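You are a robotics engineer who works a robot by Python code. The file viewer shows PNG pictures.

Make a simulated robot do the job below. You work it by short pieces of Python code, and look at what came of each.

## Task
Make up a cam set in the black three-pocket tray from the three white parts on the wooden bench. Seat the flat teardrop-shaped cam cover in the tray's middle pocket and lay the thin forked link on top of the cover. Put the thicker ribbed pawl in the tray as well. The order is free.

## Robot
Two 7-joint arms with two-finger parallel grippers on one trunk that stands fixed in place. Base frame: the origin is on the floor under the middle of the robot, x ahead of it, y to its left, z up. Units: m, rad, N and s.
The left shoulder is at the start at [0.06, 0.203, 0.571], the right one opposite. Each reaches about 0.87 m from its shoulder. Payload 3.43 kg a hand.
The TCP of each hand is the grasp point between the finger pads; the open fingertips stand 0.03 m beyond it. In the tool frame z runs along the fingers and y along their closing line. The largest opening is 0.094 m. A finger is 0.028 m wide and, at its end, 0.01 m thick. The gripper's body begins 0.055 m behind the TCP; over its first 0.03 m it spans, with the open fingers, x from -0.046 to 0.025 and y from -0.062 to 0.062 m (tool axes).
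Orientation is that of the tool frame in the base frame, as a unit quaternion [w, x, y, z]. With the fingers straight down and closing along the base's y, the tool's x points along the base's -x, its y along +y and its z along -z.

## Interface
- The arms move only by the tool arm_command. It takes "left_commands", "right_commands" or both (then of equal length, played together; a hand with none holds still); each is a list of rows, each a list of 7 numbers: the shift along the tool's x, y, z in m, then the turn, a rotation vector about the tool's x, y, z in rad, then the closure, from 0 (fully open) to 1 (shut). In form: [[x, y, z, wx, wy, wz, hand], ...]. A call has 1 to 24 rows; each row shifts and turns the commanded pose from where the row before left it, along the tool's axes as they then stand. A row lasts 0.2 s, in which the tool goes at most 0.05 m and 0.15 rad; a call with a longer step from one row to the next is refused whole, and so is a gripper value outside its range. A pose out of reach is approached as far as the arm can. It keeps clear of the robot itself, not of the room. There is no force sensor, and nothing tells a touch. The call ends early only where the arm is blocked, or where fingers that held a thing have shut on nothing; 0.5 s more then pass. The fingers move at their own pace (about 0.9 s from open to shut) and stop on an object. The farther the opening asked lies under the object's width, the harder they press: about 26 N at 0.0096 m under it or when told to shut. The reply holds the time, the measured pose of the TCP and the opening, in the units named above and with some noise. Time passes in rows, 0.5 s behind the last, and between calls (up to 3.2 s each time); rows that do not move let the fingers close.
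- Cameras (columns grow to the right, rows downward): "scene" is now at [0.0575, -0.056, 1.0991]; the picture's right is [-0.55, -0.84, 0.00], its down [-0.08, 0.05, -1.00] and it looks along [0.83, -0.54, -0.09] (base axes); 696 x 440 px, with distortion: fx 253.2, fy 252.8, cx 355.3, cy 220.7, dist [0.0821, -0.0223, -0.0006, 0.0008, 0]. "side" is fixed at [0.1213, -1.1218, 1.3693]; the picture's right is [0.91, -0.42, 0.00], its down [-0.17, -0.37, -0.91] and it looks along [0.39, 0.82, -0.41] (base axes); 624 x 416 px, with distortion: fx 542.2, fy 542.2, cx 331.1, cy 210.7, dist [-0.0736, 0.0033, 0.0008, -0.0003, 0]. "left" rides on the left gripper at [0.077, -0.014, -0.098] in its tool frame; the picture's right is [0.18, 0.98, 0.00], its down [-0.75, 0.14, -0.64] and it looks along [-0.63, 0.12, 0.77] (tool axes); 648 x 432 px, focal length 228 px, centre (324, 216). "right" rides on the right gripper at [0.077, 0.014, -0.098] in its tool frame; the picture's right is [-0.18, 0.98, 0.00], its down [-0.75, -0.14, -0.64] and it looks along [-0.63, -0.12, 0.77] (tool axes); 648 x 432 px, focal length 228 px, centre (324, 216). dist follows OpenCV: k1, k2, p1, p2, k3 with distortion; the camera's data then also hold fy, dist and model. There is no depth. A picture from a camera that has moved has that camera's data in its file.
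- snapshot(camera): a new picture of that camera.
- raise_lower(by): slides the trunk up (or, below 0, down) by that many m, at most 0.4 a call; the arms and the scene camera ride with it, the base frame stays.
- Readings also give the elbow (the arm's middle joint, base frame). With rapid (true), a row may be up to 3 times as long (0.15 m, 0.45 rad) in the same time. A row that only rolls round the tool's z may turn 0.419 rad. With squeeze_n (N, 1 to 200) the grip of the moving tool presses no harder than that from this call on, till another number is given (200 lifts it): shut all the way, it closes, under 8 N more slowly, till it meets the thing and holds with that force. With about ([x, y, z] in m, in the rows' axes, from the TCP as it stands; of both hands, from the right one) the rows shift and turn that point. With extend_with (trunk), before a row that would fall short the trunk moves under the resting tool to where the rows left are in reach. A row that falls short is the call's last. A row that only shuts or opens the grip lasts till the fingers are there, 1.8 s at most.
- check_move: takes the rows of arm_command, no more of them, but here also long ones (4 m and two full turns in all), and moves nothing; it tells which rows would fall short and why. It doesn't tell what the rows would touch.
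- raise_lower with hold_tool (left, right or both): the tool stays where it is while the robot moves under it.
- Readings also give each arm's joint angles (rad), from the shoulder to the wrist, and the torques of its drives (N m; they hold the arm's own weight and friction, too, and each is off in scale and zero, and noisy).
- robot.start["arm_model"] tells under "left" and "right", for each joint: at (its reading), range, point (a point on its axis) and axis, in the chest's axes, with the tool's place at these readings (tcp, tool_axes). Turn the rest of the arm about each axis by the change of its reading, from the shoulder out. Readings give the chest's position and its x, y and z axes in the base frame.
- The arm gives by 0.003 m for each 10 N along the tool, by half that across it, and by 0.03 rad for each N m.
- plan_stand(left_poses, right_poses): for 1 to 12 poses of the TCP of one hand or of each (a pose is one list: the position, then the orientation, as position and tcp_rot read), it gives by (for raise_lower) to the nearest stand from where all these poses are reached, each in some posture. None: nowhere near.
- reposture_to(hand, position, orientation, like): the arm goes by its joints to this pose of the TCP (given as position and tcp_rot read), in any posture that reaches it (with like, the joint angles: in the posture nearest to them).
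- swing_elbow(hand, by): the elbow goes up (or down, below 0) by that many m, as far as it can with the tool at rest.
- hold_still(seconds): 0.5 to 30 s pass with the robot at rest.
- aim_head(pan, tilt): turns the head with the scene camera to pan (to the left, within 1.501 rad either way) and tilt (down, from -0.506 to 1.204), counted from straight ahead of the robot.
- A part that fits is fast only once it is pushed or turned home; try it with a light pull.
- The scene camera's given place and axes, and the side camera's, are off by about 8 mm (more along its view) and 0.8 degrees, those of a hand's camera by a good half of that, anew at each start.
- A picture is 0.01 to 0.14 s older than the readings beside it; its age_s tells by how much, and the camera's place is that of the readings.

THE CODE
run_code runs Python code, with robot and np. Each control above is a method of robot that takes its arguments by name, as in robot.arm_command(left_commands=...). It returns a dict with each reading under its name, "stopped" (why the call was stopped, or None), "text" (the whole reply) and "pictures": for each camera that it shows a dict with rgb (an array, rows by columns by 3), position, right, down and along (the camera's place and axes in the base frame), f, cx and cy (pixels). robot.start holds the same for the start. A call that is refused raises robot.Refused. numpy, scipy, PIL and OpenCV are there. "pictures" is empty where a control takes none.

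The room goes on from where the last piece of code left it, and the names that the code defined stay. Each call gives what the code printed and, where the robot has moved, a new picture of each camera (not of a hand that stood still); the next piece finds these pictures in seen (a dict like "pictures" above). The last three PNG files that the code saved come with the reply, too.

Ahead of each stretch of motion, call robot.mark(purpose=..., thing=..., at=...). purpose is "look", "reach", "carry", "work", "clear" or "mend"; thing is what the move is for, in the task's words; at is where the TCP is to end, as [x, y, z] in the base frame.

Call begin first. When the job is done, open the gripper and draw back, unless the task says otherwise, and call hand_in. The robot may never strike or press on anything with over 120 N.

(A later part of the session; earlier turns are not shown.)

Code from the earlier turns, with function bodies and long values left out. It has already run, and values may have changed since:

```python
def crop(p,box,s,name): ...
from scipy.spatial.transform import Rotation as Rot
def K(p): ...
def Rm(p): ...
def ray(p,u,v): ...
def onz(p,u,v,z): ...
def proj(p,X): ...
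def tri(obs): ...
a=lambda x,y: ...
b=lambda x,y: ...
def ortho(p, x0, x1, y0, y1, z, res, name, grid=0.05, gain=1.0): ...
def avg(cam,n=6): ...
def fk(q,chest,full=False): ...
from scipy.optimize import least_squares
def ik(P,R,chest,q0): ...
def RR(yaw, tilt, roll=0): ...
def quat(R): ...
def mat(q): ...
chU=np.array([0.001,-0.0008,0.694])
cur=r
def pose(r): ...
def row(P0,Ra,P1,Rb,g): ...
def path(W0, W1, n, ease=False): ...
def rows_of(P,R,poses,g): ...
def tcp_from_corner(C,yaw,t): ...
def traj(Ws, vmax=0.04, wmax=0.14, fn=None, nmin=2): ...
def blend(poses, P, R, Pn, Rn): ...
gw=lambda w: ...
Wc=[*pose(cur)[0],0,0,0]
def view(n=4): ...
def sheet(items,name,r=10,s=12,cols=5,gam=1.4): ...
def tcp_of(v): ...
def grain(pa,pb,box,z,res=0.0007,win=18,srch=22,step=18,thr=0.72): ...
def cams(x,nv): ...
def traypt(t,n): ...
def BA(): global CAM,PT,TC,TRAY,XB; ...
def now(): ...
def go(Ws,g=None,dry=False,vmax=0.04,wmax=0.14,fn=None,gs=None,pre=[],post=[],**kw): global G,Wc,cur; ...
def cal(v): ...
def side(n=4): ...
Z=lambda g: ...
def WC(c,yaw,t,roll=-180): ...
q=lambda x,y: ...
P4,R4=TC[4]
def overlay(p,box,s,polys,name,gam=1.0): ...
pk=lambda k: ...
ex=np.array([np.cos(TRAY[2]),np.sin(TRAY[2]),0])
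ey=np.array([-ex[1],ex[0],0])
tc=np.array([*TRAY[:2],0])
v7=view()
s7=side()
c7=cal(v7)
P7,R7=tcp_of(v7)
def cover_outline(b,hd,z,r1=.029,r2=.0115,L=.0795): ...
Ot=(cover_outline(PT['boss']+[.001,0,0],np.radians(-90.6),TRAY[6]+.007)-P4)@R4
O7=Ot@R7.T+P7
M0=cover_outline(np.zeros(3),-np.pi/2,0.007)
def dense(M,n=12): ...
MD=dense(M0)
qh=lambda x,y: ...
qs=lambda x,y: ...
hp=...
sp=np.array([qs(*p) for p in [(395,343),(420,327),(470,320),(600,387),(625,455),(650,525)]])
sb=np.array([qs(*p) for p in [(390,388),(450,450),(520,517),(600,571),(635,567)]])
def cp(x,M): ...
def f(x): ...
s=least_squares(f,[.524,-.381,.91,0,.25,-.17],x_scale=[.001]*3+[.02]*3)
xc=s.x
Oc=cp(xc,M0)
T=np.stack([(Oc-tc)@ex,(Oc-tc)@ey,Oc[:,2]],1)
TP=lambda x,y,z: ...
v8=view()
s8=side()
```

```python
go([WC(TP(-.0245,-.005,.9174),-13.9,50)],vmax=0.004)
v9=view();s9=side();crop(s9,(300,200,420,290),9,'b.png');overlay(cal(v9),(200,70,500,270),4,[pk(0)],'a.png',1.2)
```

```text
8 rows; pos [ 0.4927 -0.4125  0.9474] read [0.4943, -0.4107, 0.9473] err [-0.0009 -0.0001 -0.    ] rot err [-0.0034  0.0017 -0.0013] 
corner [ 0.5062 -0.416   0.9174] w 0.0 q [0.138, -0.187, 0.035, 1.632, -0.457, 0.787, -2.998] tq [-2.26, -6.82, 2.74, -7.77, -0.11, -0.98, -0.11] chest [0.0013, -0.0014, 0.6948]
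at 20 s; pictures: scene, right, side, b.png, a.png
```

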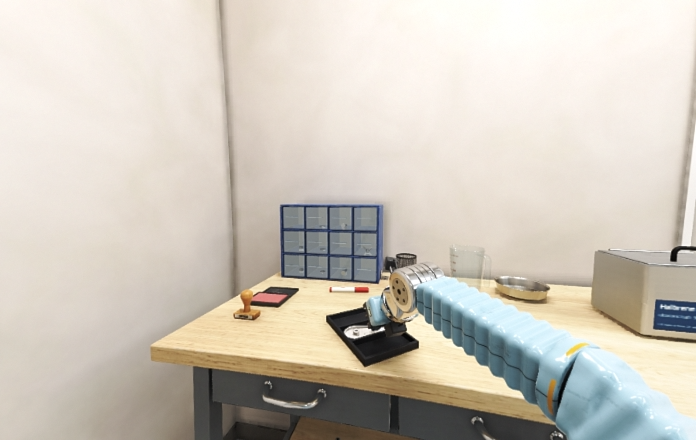

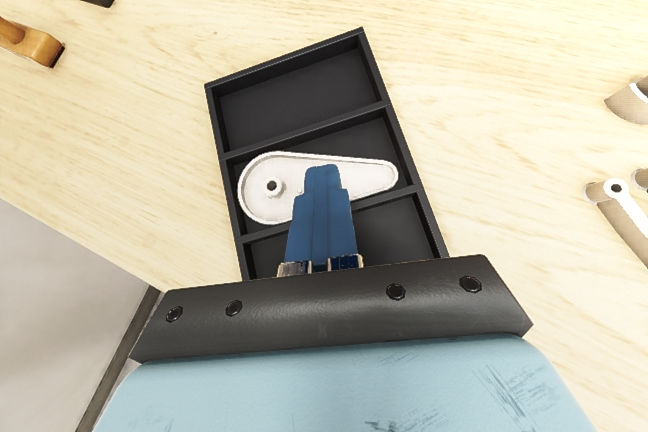

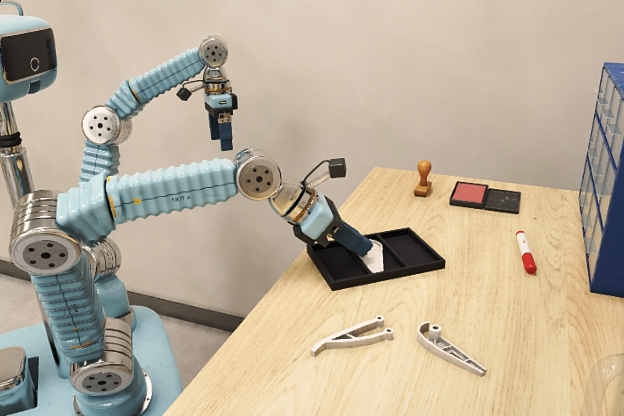

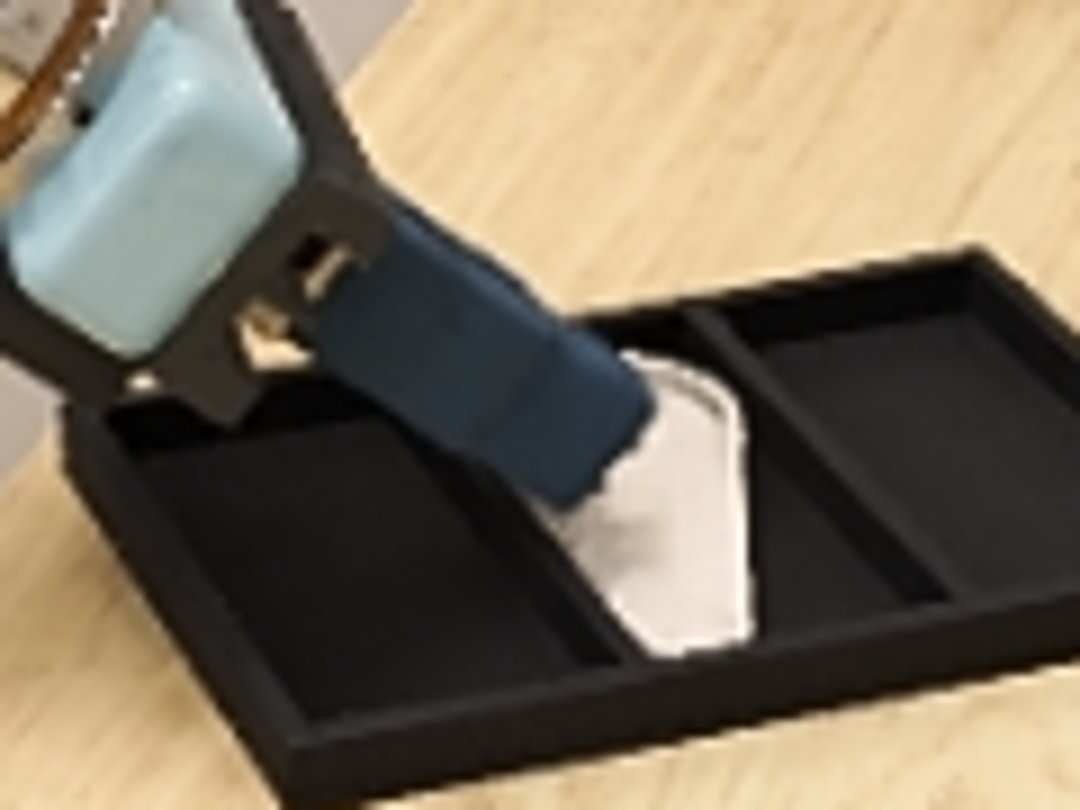

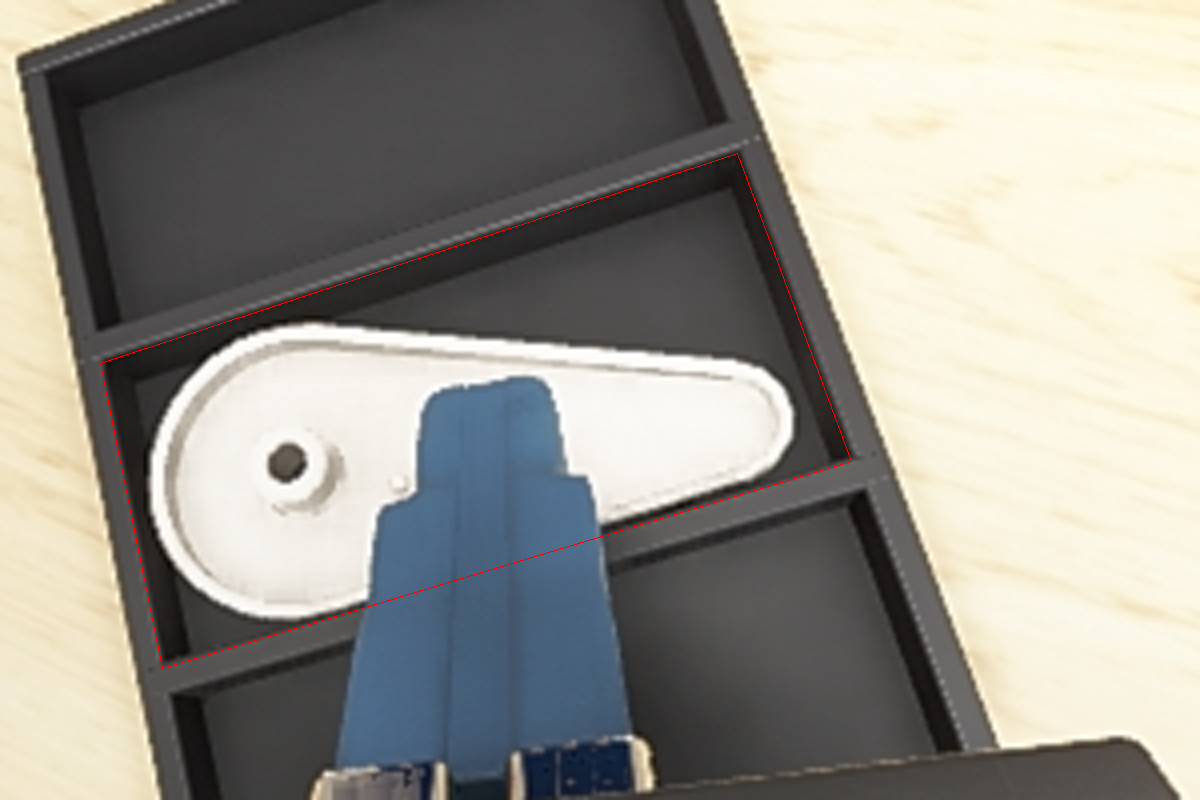

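```python
c9=cal(v9);c8=cal(v8)
qh=lambda x,y:(200+x/4-.5,70+y/4-.5);qs=lambda x,y:(300+x/9-.5,200+y/9-.5)
hp=np.array([qh(*p) for p in [(150,480),(175,400),(240,338),(310,322),(520,340),(740,360),(785,390),(793,425),(750,478),(170,555)]])
sp=np.array([qs(*p) for p in [(640,351),(700,365),(740,405),(750,500),(753,620)]])
def f(x):
    r=[]
    for p,pts,M in((c9,hp,MD),(s9,sp,MD)):
        uv=proj(p,cp(x,M));r+=list(np.linalg.norm(uv[None]-pts[:,None],axis=2).min(1))
    r+=list(proj(c9,cp(x,np.array([[0,0,.0116]])))[0]-qh(287,462));return r
s=least_squares(f,[.535,-.382,.904,0,.05,-.3],x_scale=[.001]*3+[.02]*3);xc=s.x;print(xc,s.fun.round(1))
Oc=cp(xc,M0);T=np.stack([(Oc-tc)@ex,(Oc-tc)@ey,Oc[:,2]],1);print(T.min(0),T.max(0))
q7=lambda x,y:(300+x/7-.5,305+y/7-.5)
print('eye1',tri([(c8,594.5,151.5),(c9,615.5,187),(s9,*q7(556,91))]))
ortho(s9,0.30,0.56,-0.75,-0.54,0.909,0.00025,'a.png',grid=0.01,gain=0.7)
ortho(c9,0.46,0.60,-0.49,-0.33,0.9105,0.0002,'b.png',grid=0.01,gain=0.9)
crop(v8,(548,20,648,260),4,'c.png')
```

```text
[ 0.5347 -0.3817  0.9035  0.0054 -0.0213 -0.2851] [0.1 0.3 0.2 0.1 0.1 0.1 0.1 0.1 0.3 0.1 0.3 0.5 0.5 0.3 0.3 0.2 0. ]
[-0.0293 -0.0582  0.9096] [0.0286 0.0603 0.9111]
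eye1 (array([ 0.4485, -0.5813,  0.9125]), [0.0008, 0.0008, 0.0011])
at 20 s; pictures: a.png, b.png, c.png
```

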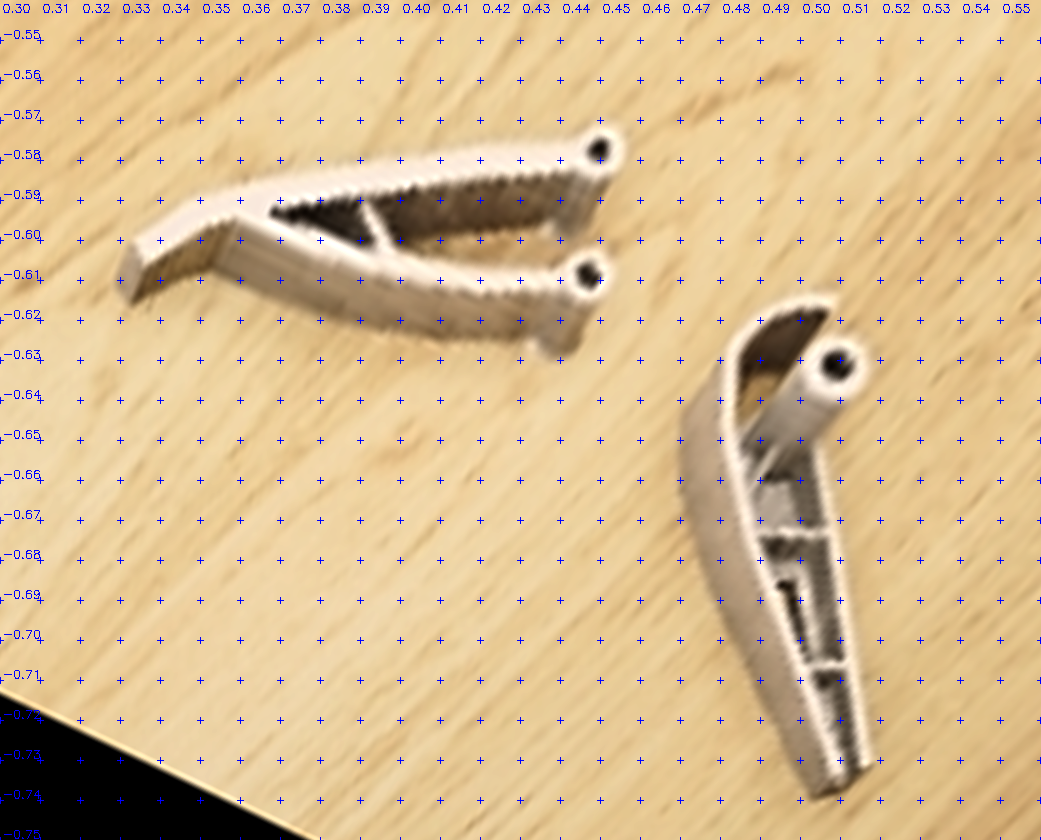

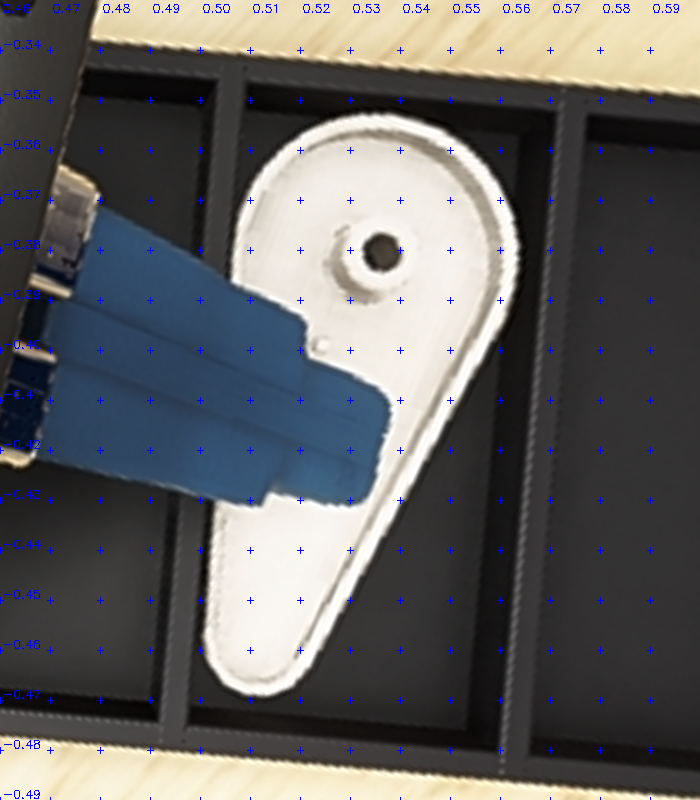

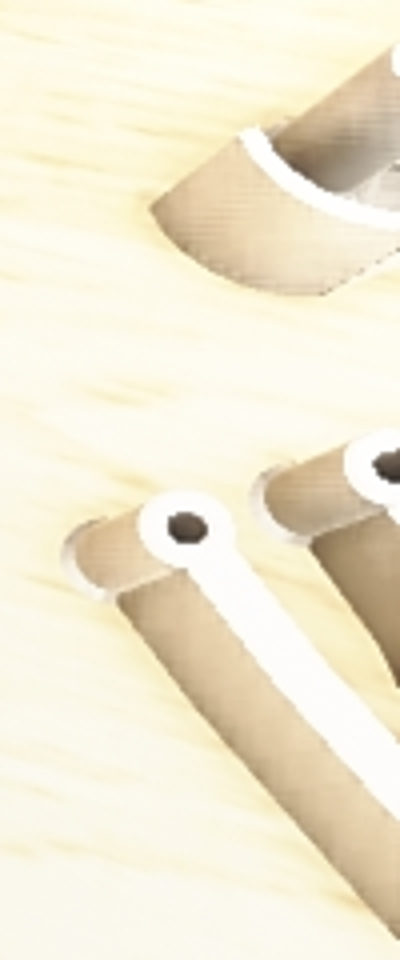

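```python
P,R=now()
for t in (38,41,44,47,50):
    Wa=WC((0.492,-0.64,0.945),-79,t);Wb=WC((0.498,-0.668,0.902),-79,t);Wd=WC(TP(-.066,.008,.945),-92,t);We=WC(TP(-.066,.008,.905),-92,t)
    ps=path(Wc,Wa,8)+path(Wa,Wb,2)+path(Wb,Wa,2)+path(Wa,Wd,5)+path(Wd,We,1)
    print(t,robot.check_move(right_commands=rows_of(P,R,ps,0))['text'],ik(np.array(Wb[:3]),RR(*Wb[3:]),chU,np.array(cur['right_joint angles'])))
# link: lean = (tilt about closing line, side lean)
def RL(yaw,t,lean): return Rot.from_euler('z',yaw,degrees=True).as_matrix()@Rot.from_euler('x',lean,degrees=True).as_matrix()@RR(0,t,-180)
qq=np.array([0.4,0.4,0,0.6,-0.3,1.8,-1.2])
for t in (-15,-10,-5,0,5):
  for lean in (0,5,8,11,14):
    o=[]
    for yaw,c in((-180,(0.41,-0.597,0.9025)),(-106,(0.53,-0.40,0.914))):
        Rr=RL(yaw,t,lean);T=np.array(c)-.03*Rr[:,2]+[0,0,.014*abs(np.sin(np.radians(t)))+.017*np.sin(np.radians(lean))]
        q_,e=ik(T,Rr,chU,qq);o.append((round(float(e),4),round(float(q_[3]),2),round(float(q_[5]),2)))
    print(t,lean,o)
print(RL(-106,0,10)[:,2])
```

```text
38 right hand would fall short: row 8 (row 8: the arm is stretched; short by 0.012 m and 0.052 rad; another posture of the arm reaches the last pose; with extend_with the robot looks for a place from which the rows are in reach) (array([ 0.3683,  0.6316, -0.2066,  0.2343, -0.6332,  1.5709, -2.527 ]), np.float64(0.0003086704260126595))
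41 every row is in reach (array([ 0.2756,  0.4825, -0.2929,  0.5685, -0.665 ,  1.3934, -2.4107]), np.float64(9.124598730237716e-06))
44 every row is in reach (array([ 0.223 ,  0.4196, -0.3202,  0.7183, -0.7313,  1.3014, -2.3364]), np.float64(5.148639459133237e-06))
47 every row is in reach (array([ 0.1824,  0.3734, -0.3345,  0.8328, -0.8068,  1.2304, -2.264 ]), np.float64(3.439643762420276e-06))
50 every row is in reach (array([ 0.1515,  0.3361, -0.3395,  0.9291, -0.8894,  1.1733, -2.1896]), np.float64(2.6443798271982216e-06))
-15 0 [(0.0, 0.54, 1.85), (0.0224, 0.46, 2.01)]
-15 5 [(0.0, 0.71, 1.72), (0.0096, 0.41, 2.01)]
-15 8 [(0.0, 0.79, 1.65), (0.002, 0.38, 2.01)]
-15 11 [(0.0, 0.86, 1.59), (0.0, 0.54, 1.9)]
-15 14 [(0.0, 0.93, 1.53), (0.0, 0.69, 1.78)]
-10 0 [(0.0029, 0.31, 2.01), (0.0215, 0.46, 2.01)]
-10 5 [(0.0, 0.54, 1.86), (0.0085, 0.41, 2.01)]
-10 8 [(0.0, 0.65, 1.77), (0.0007, 0.38, 2.01)]
-10 11 [(0.0, 0.75, 1.7), (0.0, 0.58, 1.88)]
-10 14 [(0.0, 0.83, 1.64), (0.0, 0.71, 1.77)]
-5 0 [(0.0117, 0.35, 2.01), (0.0201, 0.46, 2.01)]
-5 5 [(0.0023, 0.31, 2.01), (0.0069, 0.41, 2.01)]
-5 8 [(0.0, 0.46, 1.92), (0.0, 0.42, 2.0)]
-5 11 [(0.0, 0.6, 1.83), (0.0, 0.61, 1.87)]
-5 14 [(0.0, 0.71, 1.75), (0.0, 0.74, 1.76)]
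0 0 [(0.0204, 0.39, 2.01), (0.0181, 0.45, 2.01)]
0 5 [(0.0107, 0.35, 2.01), (0.0049, 0.41, 2.01)]
0 8 [(0.0049, 0.32, 2.01), (0.0, 0.48, 1.97)]
0 11 [(0.0, 0.37, 1.99), (0.0, 0.65, 1.85)]
0 14 [(0.0, 0.55, 1.87), (0.0, 0.77, 1.76)]
5 0 [(0.03, 0.42, 2.01), (0.0168, 0.45, 2.01)]
5 5 [(0.0201, 0.38, 2.01), (0.0038, 0.4, 2.01)]
5 8 [(0.0142, 0.36, 2.01), (0.0, 0.51, 1.96)]
5 11 [(0.0082, 0.33, 2.01), (0.0, 0.67, 1.86)]
5 14 [(0.0022, 0.3, 2.01), (0.0, 0.78, 1.77)]
[ 0.1669 -0.0479 -0.9848]
at 20 s; pictures: scene, side
```

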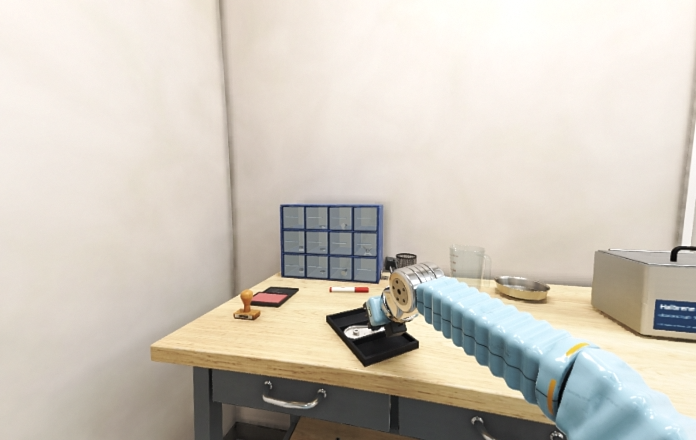

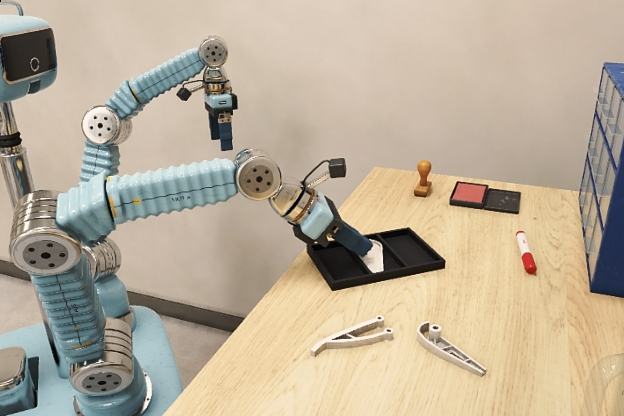

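```python
robot.mark(purpose="reach",thing="ribbed pawl",at=[float(x) for x in WC((0.498,-0.668,0.902),-79,42)[:3]])
go([WC((0.503,-0.425,0.942),-18,50),WC((0.490,-0.630,0.945),-79,42)],g=gw(0.044),gs=[0.2,0.8],vmax=0.035)
v10=view();c10=cal(v10);s10=side()
ortho(c10,0.30,0.56,-0.75,-0.54,0.911,0.00025,'a.png',grid=0.01,gain=0.5)
crop(v10,(230,30,648,330),3,'b.png')
```

```text
10 rows; pos [ 0.4897 -0.6192  0.9731] read [0.4898, -0.6191, 0.9752] err [ 0.0016  0.0013 -0.0035] rot err [ 0.0021 -0.0016  0.0039] 
corner [ 0.4916 -0.6286  0.9414] w 0.0436 q [0.295, 0.429, 0.038, 0.548, -0.953, 1.539, -2.356] tq [-5.16, -16.33, 0.67, -5.59, -0.73, -0.65, -0.03] chest [0.0016, -0.0016, 0.6948]
at 23 s; pictures: scene, right, side, a.png, b.png
```

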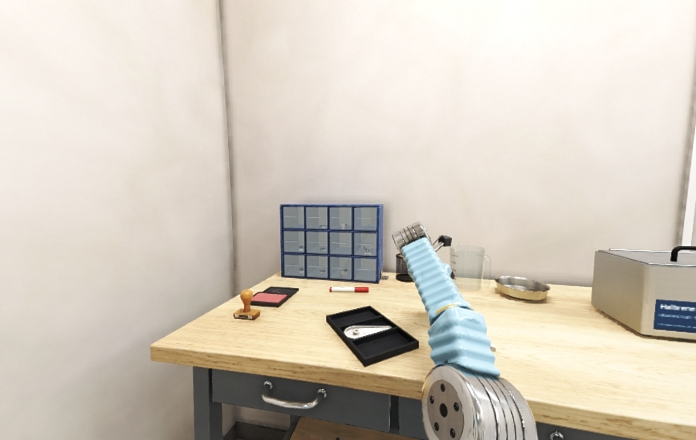

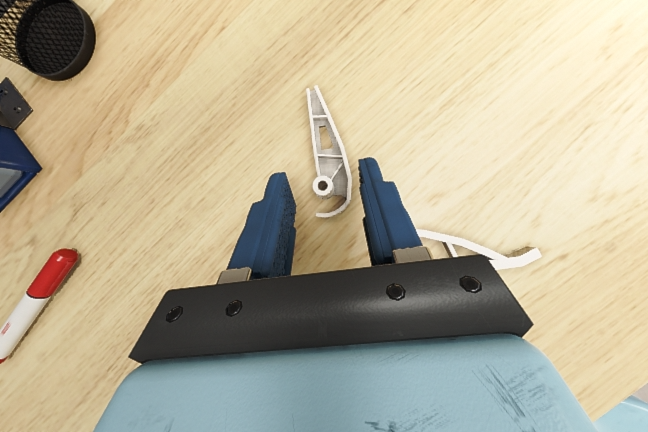

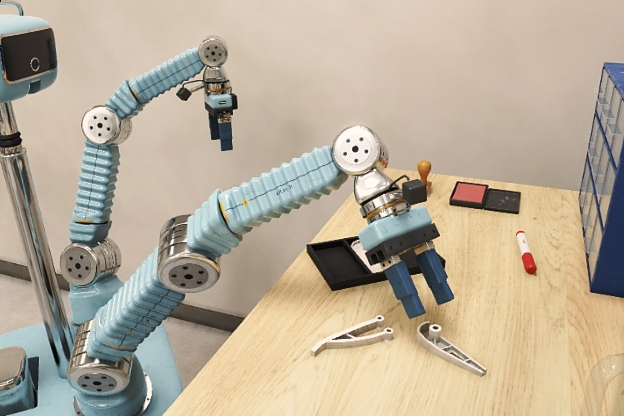

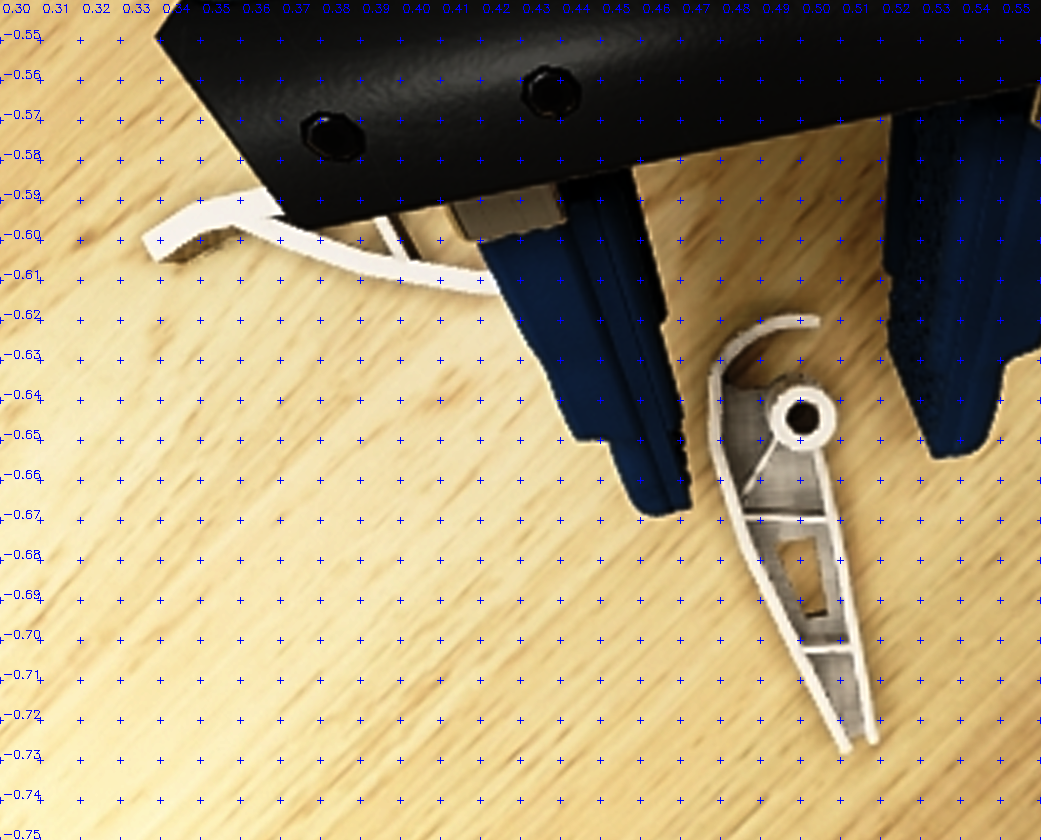

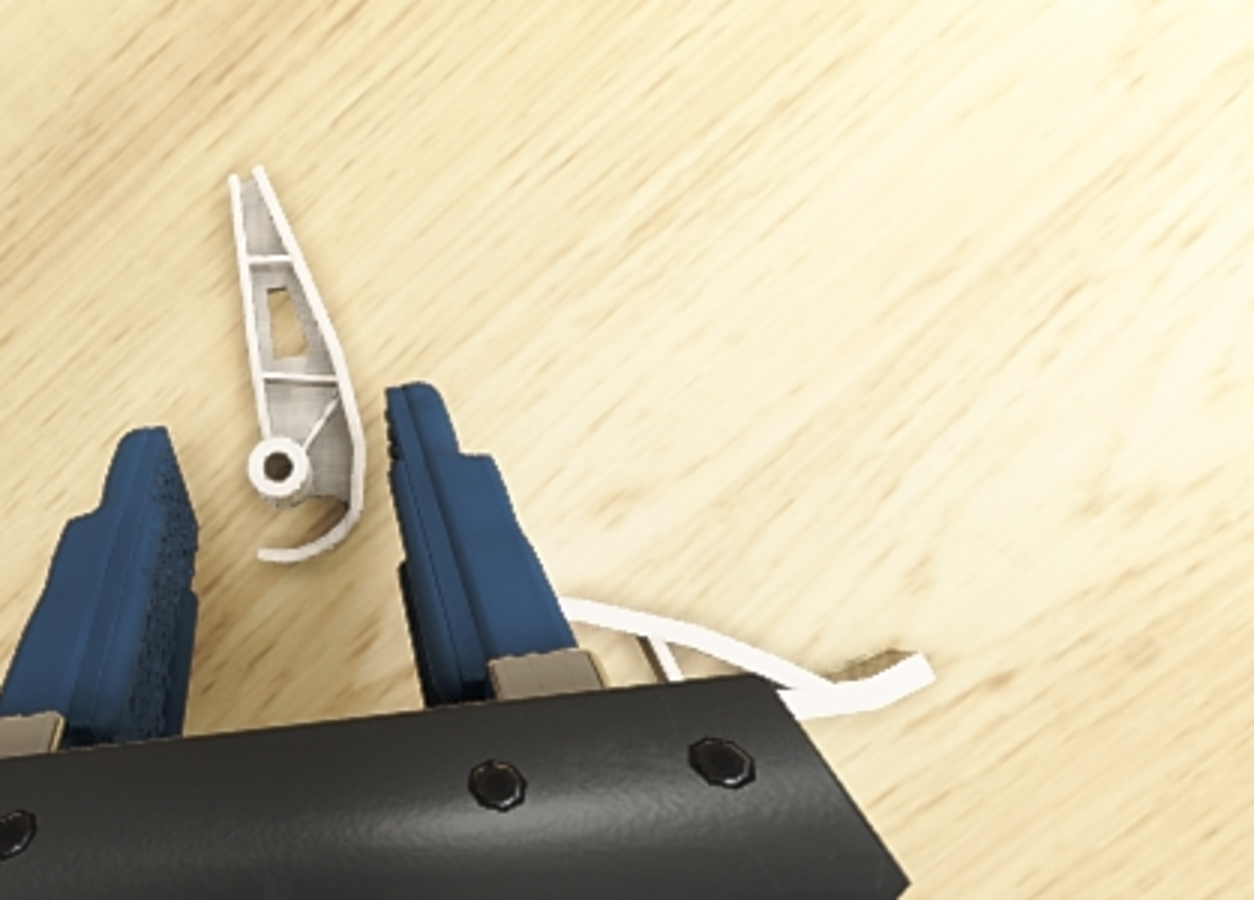

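```python
print('boss',tri([(c10,322.3,185),(s10,*q7(946,158))]),'rib',tri([(c10,230+265/3-.5,30+376/3-.5),(s10,*q7(1055,286))]),'tip',tri([(c10,230+258/3-.5,30+167/3-.5),(s10,*q7(1275,478))]))
go([WC((0.4945,-0.660,0.925),-79,42),WC((0.4957,-0.667,0.9026),-79,42)],vmax=0.014)
v11=view();c11=cal(v11);s11=side()
crop(v11,(230,90,430,280),5,'a.png');crop(s11,(390,280,510,390),8,'b.png')
```

```text
boss (array([ 0.4993, -0.6431,  0.9204]), [0.0, 0.0]) rib (array([ 0.5066, -0.6708,  0.9065]), [0.0001, 0.0001]) tip (array([ 0.512 , -0.7312,  0.9049]), [0.0006, 0.0006])
6 rows; pos [ 0.4934 -0.658   0.9355] read [0.4948, -0.6579, 0.935] err [-0.0005 -0.0005  0.0012] rot err [ 0.0017  0.0025 -0.0069] 
corner [ 0.4951 -0.6675  0.9038] w 0.0436 q [0.4, 0.45, 0.038, 0.604, -0.904, 1.428, -2.344] tq [-4.57, -17.5, 0.92, -6.13, -0.62, -0.6, -0.07] chest [0.0017, -0.0018, 0.6948]
at 24 s; pictures: scene, right, side, a.png, b.png
```

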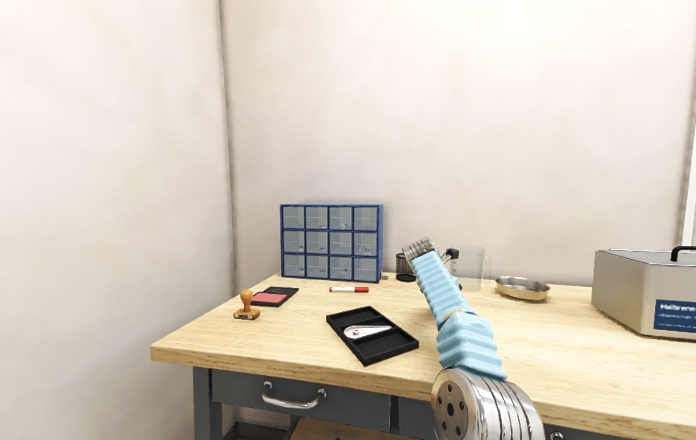

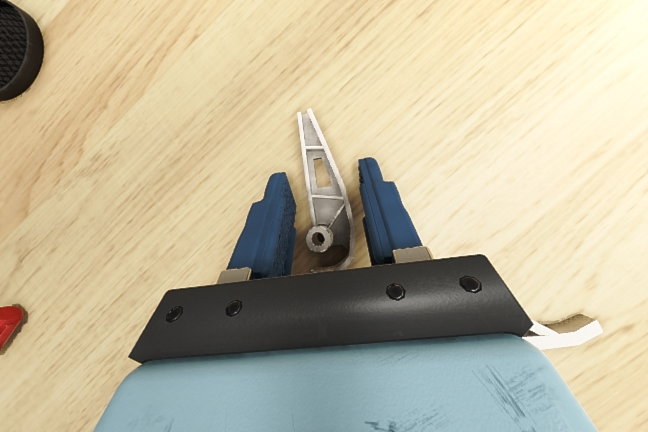

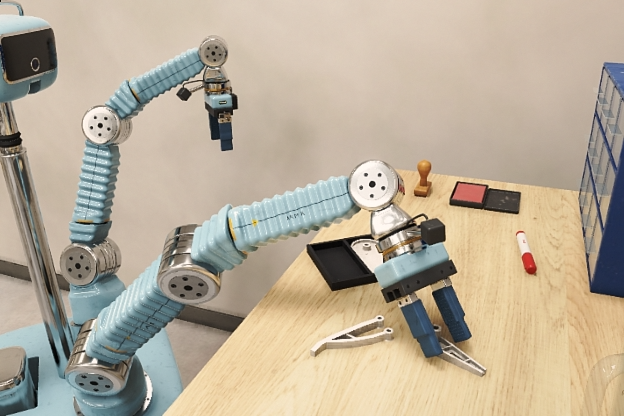

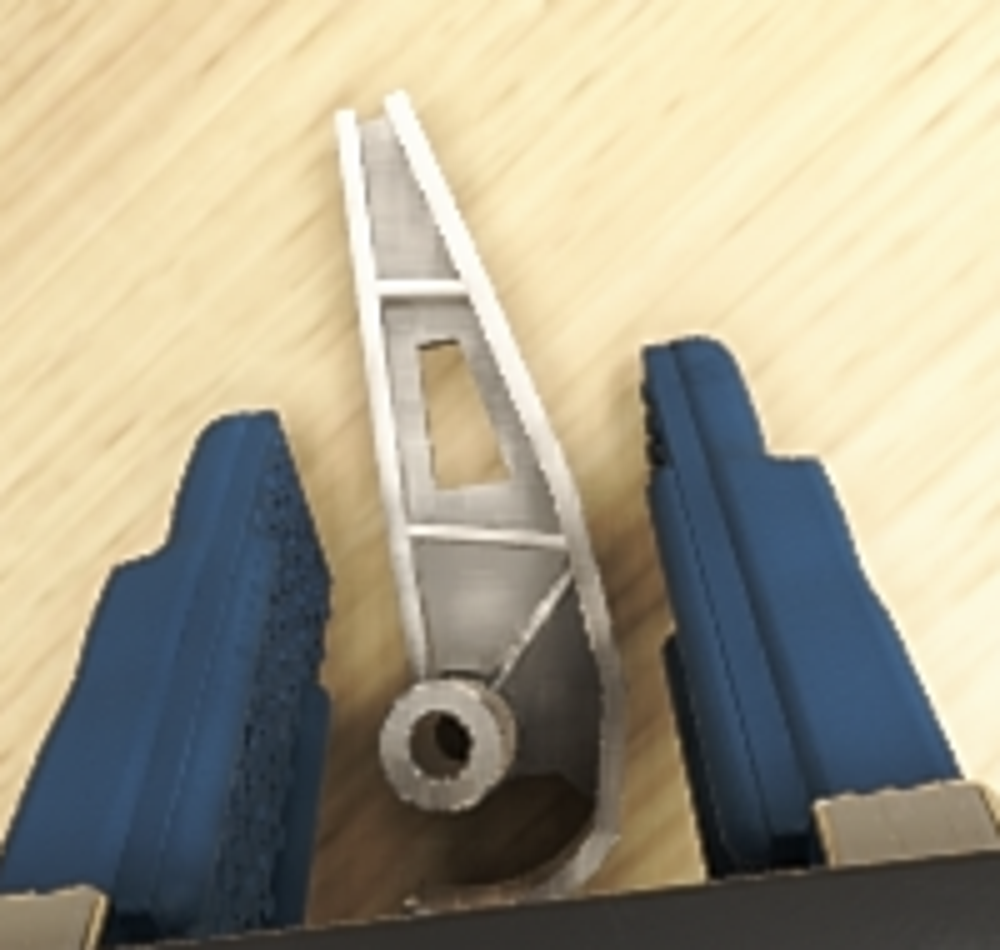

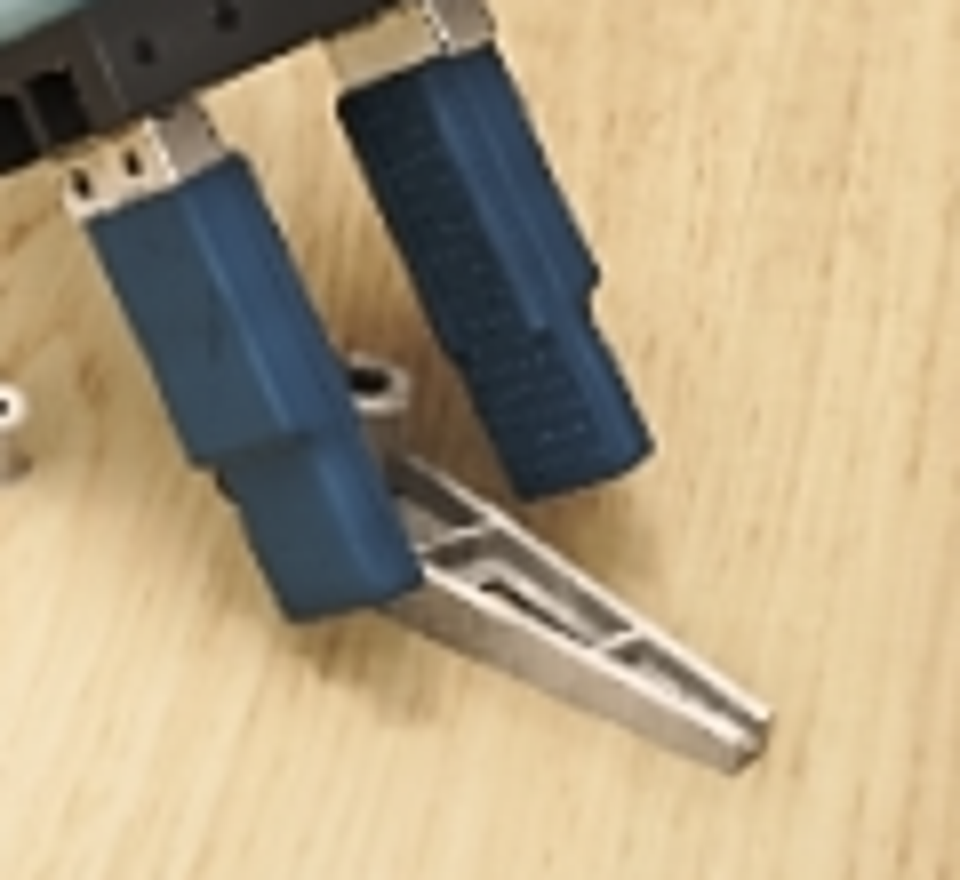

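```python
go([WC((0.4951,-0.6668,0.9016),-79.3,42)],g=gw(0.034),post=[Z(1.0)],squeeze_n=14)
v12=view();c12=cal(v12);s12=side()
crop(v12,(230,90,430,280),5,'a.png');crop(s12,(390,280,510,390),8,'b.png')
ortho(c12,0.45,0.55,-0.75,-0.60,0.908,0.0002,'c.png',grid=0.01,gain=0.8)
```

```text
3 rows; pos [ 0.4925 -0.6573  0.9348] read [0.4961, -0.6566, 0.9348] err [-0.0008 -0.      0.0016] rot err [ 0.0019 -0.0027  0.0055] 
corner [ 0.4945 -0.6667  0.9032] w 0.0259 q [0.403, 0.435, 0.04, 0.634, -0.901, 1.412, -2.337] tq [-4.01, -15.07, 1.35, -5.38, -0.36, -0.21, -0.13] chest [0.0015, -0.0016, 0.6948]
at 26 s; pictures: scene, right, side, a.png, b.png, c.png
```

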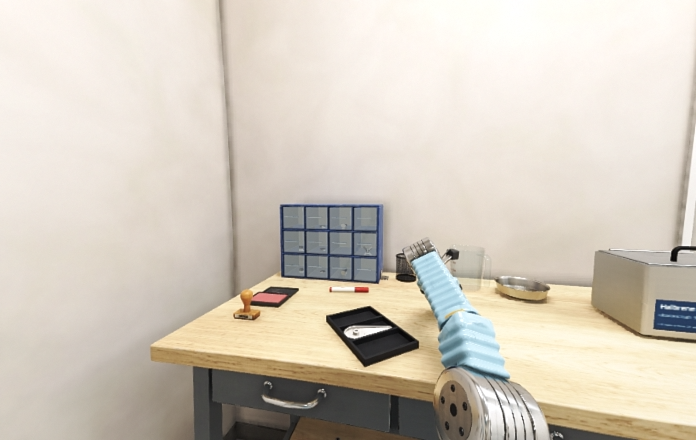

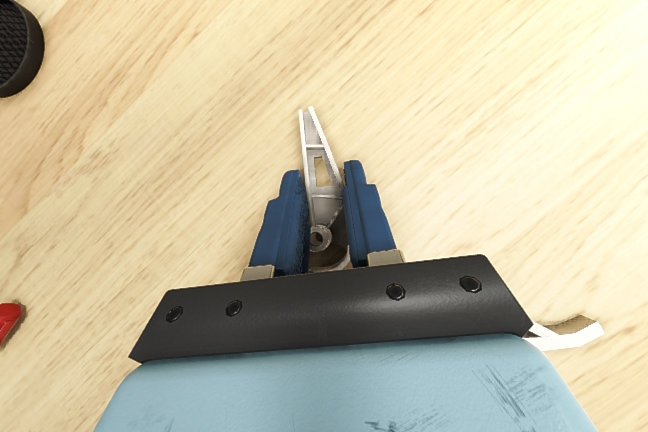

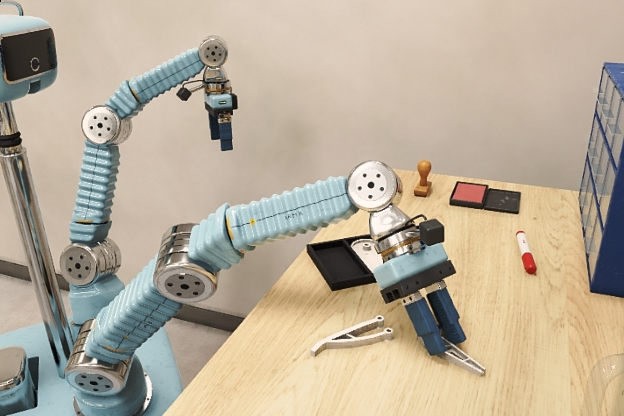

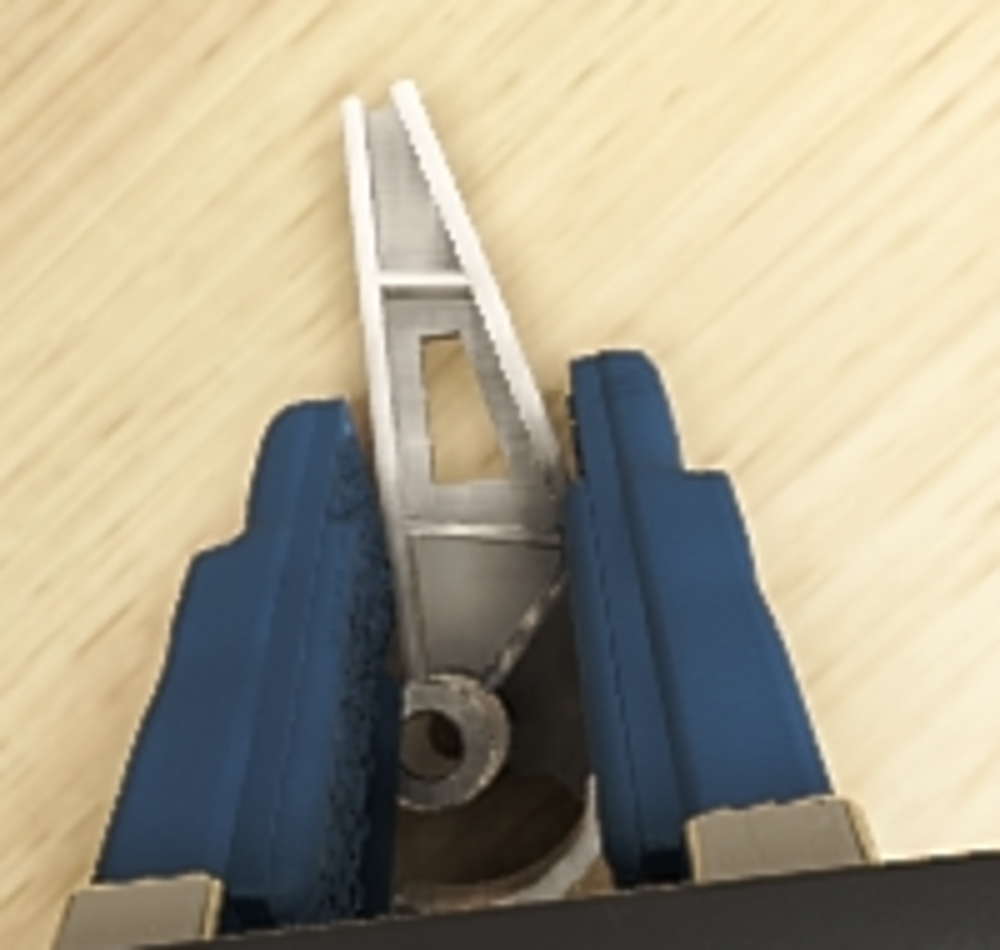

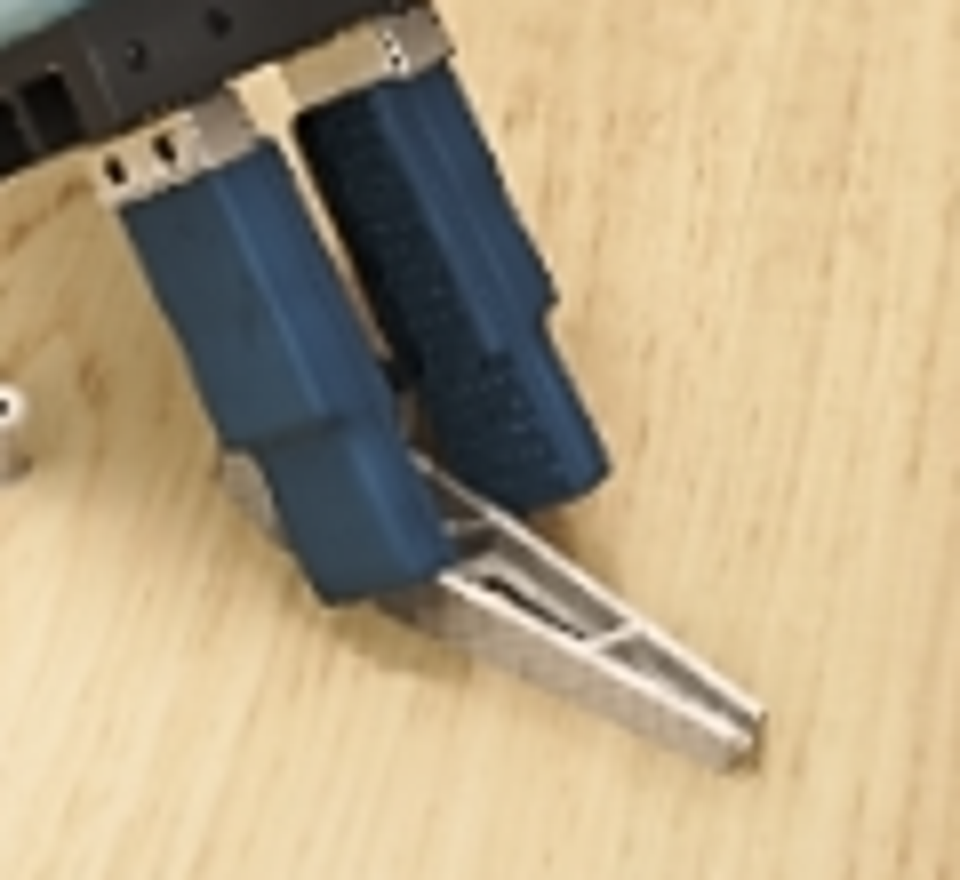

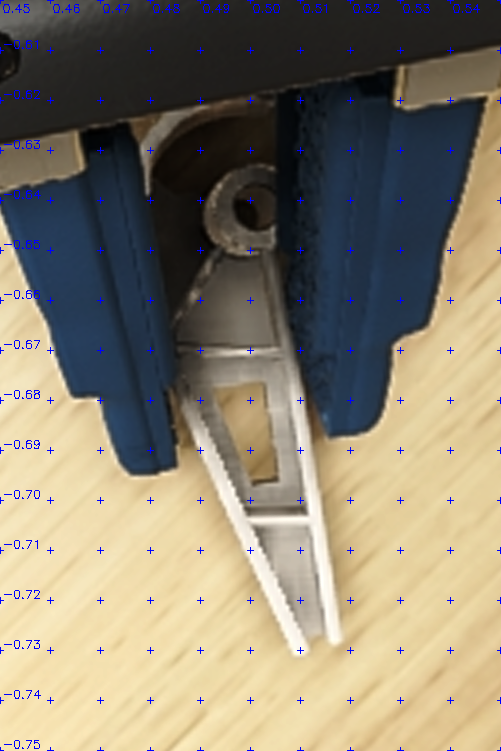

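```python
robot.mark(purpose="carry",thing="ribbed pawl",at=[float(x) for x in WC(TP(-.066,.0095,.907),-96,42)[:3]])
go([WC((0.492,-0.658,0.924),-79.3,42),WC((0.482,-0.59,0.945),-83,42),WC(TP(-.064,-.03,.943),-95,42),WC(TP(-.066,.0095,.928),-96,42)],vmax=0.032)
v13=view();c13=cal(v13);s13=side()
P12,R12=tcp_of(v12);P13,R13=tcp_of(v13)
PW=np.array([[.504,-.619,.914],[.492,-.620,.914],[.478,-.632,.914],[.477,-.650,.912],[.486,-.680,.91],[.510,-.732,.905],[.518,-.730,.905],[.5075,-.657,.907],[.508,-.643,.907]])
PWt=(PW-P12)@R12;O=PWt@R13.T+P13
overlay(c13,(200,80,450,290),4,[O,pk(-1)],'a.png',1.2);overlay(s13,(280,190,420,300),8,[O,pk(-1)],'b.png',1.2)
T=np.stack([(O-tc)@ex,(O-tc)@ey,O[:,2]],1);print(T.min(0),T.max(0))
```

```text
11 rows; pos [ 0.4695 -0.3858  0.9586] read [0.4709, -0.3846, 0.9585] err [ 0.0014  0.0021 -0.001 ] rot err [-0.0058  0.0019  0.0013] 
corner [ 0.4685 -0.3956  0.927 ] w 0.0256 q [-0.192, 0.274, 0.061, 1.134, -1.129, 1.934, -1.527] tq [-4.57, -11.57, 2.3, -5.87, -0.78, -0.04, -0.04] chest [0.0016, -0.0013, 0.6948]
[-0.0785 -0.0555  0.9293] [-0.0458  0.0579  0.9376]
at 28 s; pictures: scene, right, side, a.png, b.png
```

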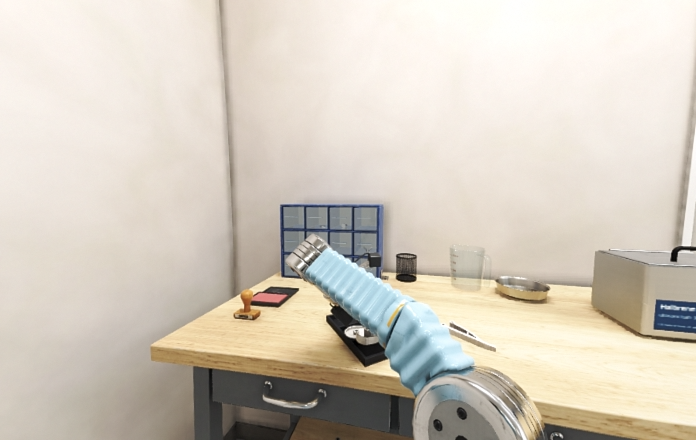

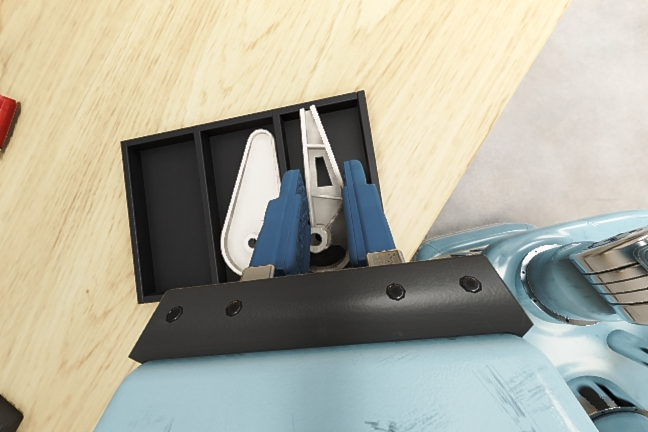

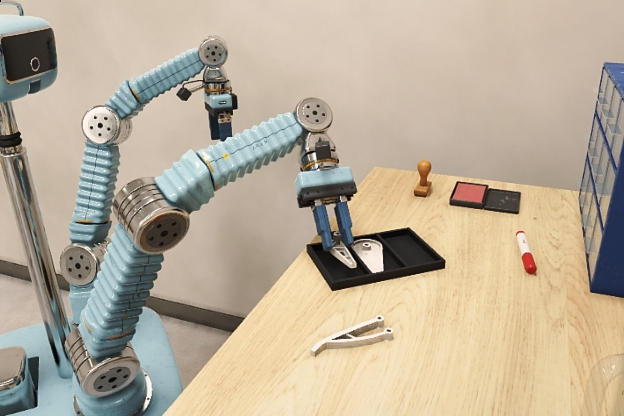

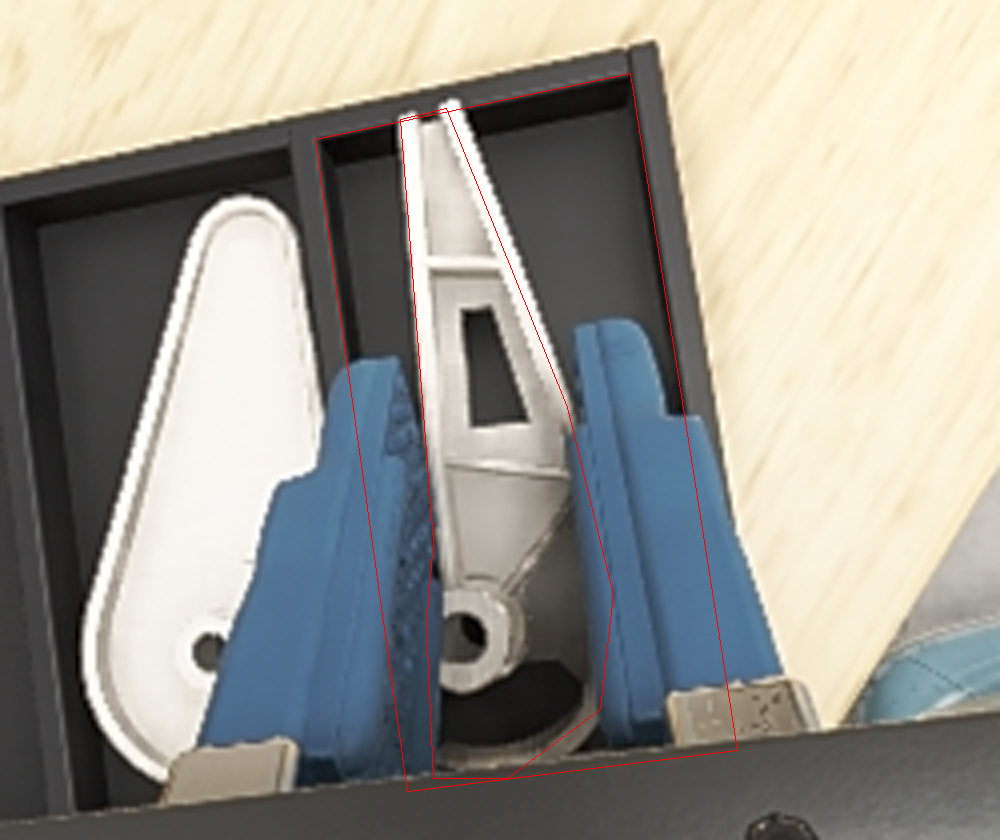

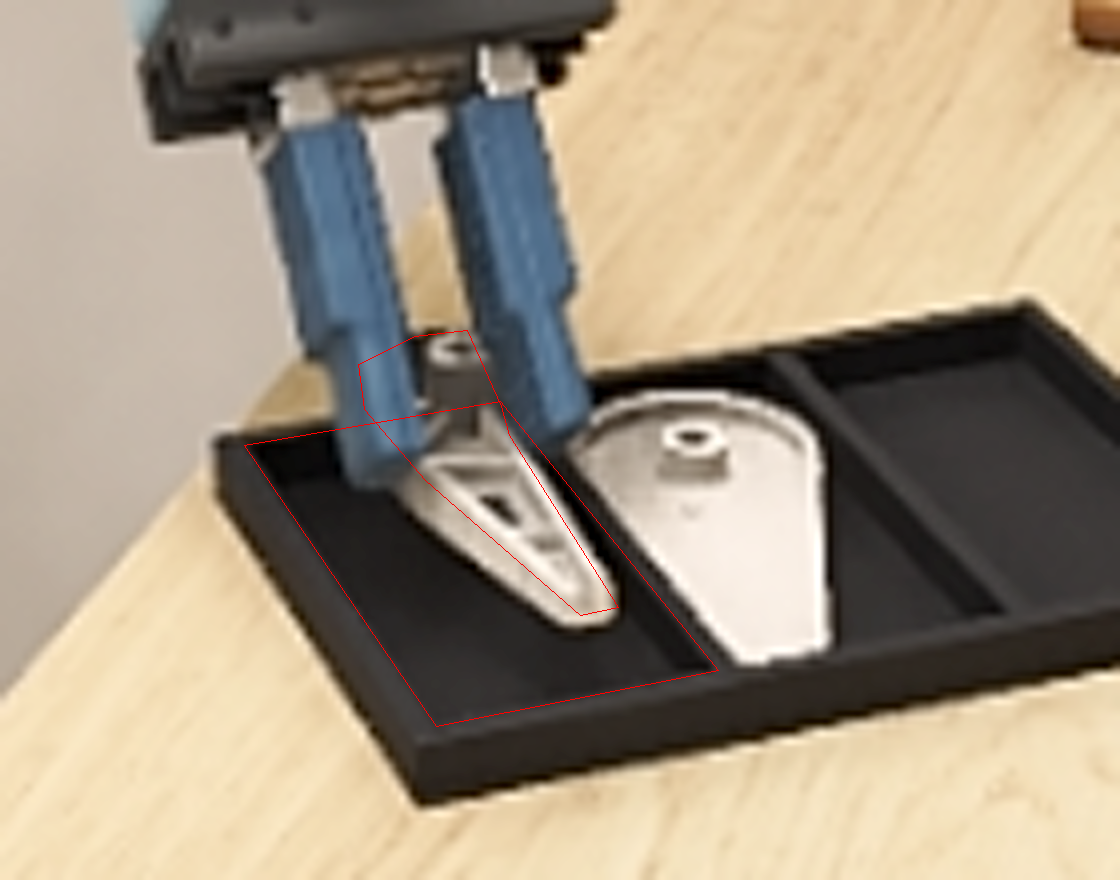

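```python
go([WC(TP(-.0658,.011,.9068),-96,42)],vmax=0.008)
v14=view();c14=cal(v14);s14=side()
P_,R_=tcp_of(v14);O=PWt@R_.T+P_
overlay(c14,(200,80,450,290),4,[O,pk(-1)],'a.png',1.2);overlay(s14,(280,190,420,300),8,[O,pk(-1)],'b.png',1.2)
```

```text
4 rows; pos [ 0.4681 -0.3879  0.9395] read [0.4701, -0.3879, 0.9393] err [-0.0005 -0.0016  0.0011] rot err [ 0.0022 -0.0021 -0.0059] 
corner [ 0.4671 -0.3975  0.9078] w 0.0256 q [-0.173, 0.251, 0.056, 1.218, -1.1, 1.887, -1.468] tq [-4.14, -11.03, 2.28, -5.71, -0.75, 0.01, -0.03] chest [0.0016, -0.0013, 0.6948]
at 29 s; pictures: scene, right, side, a.png, b.png
```

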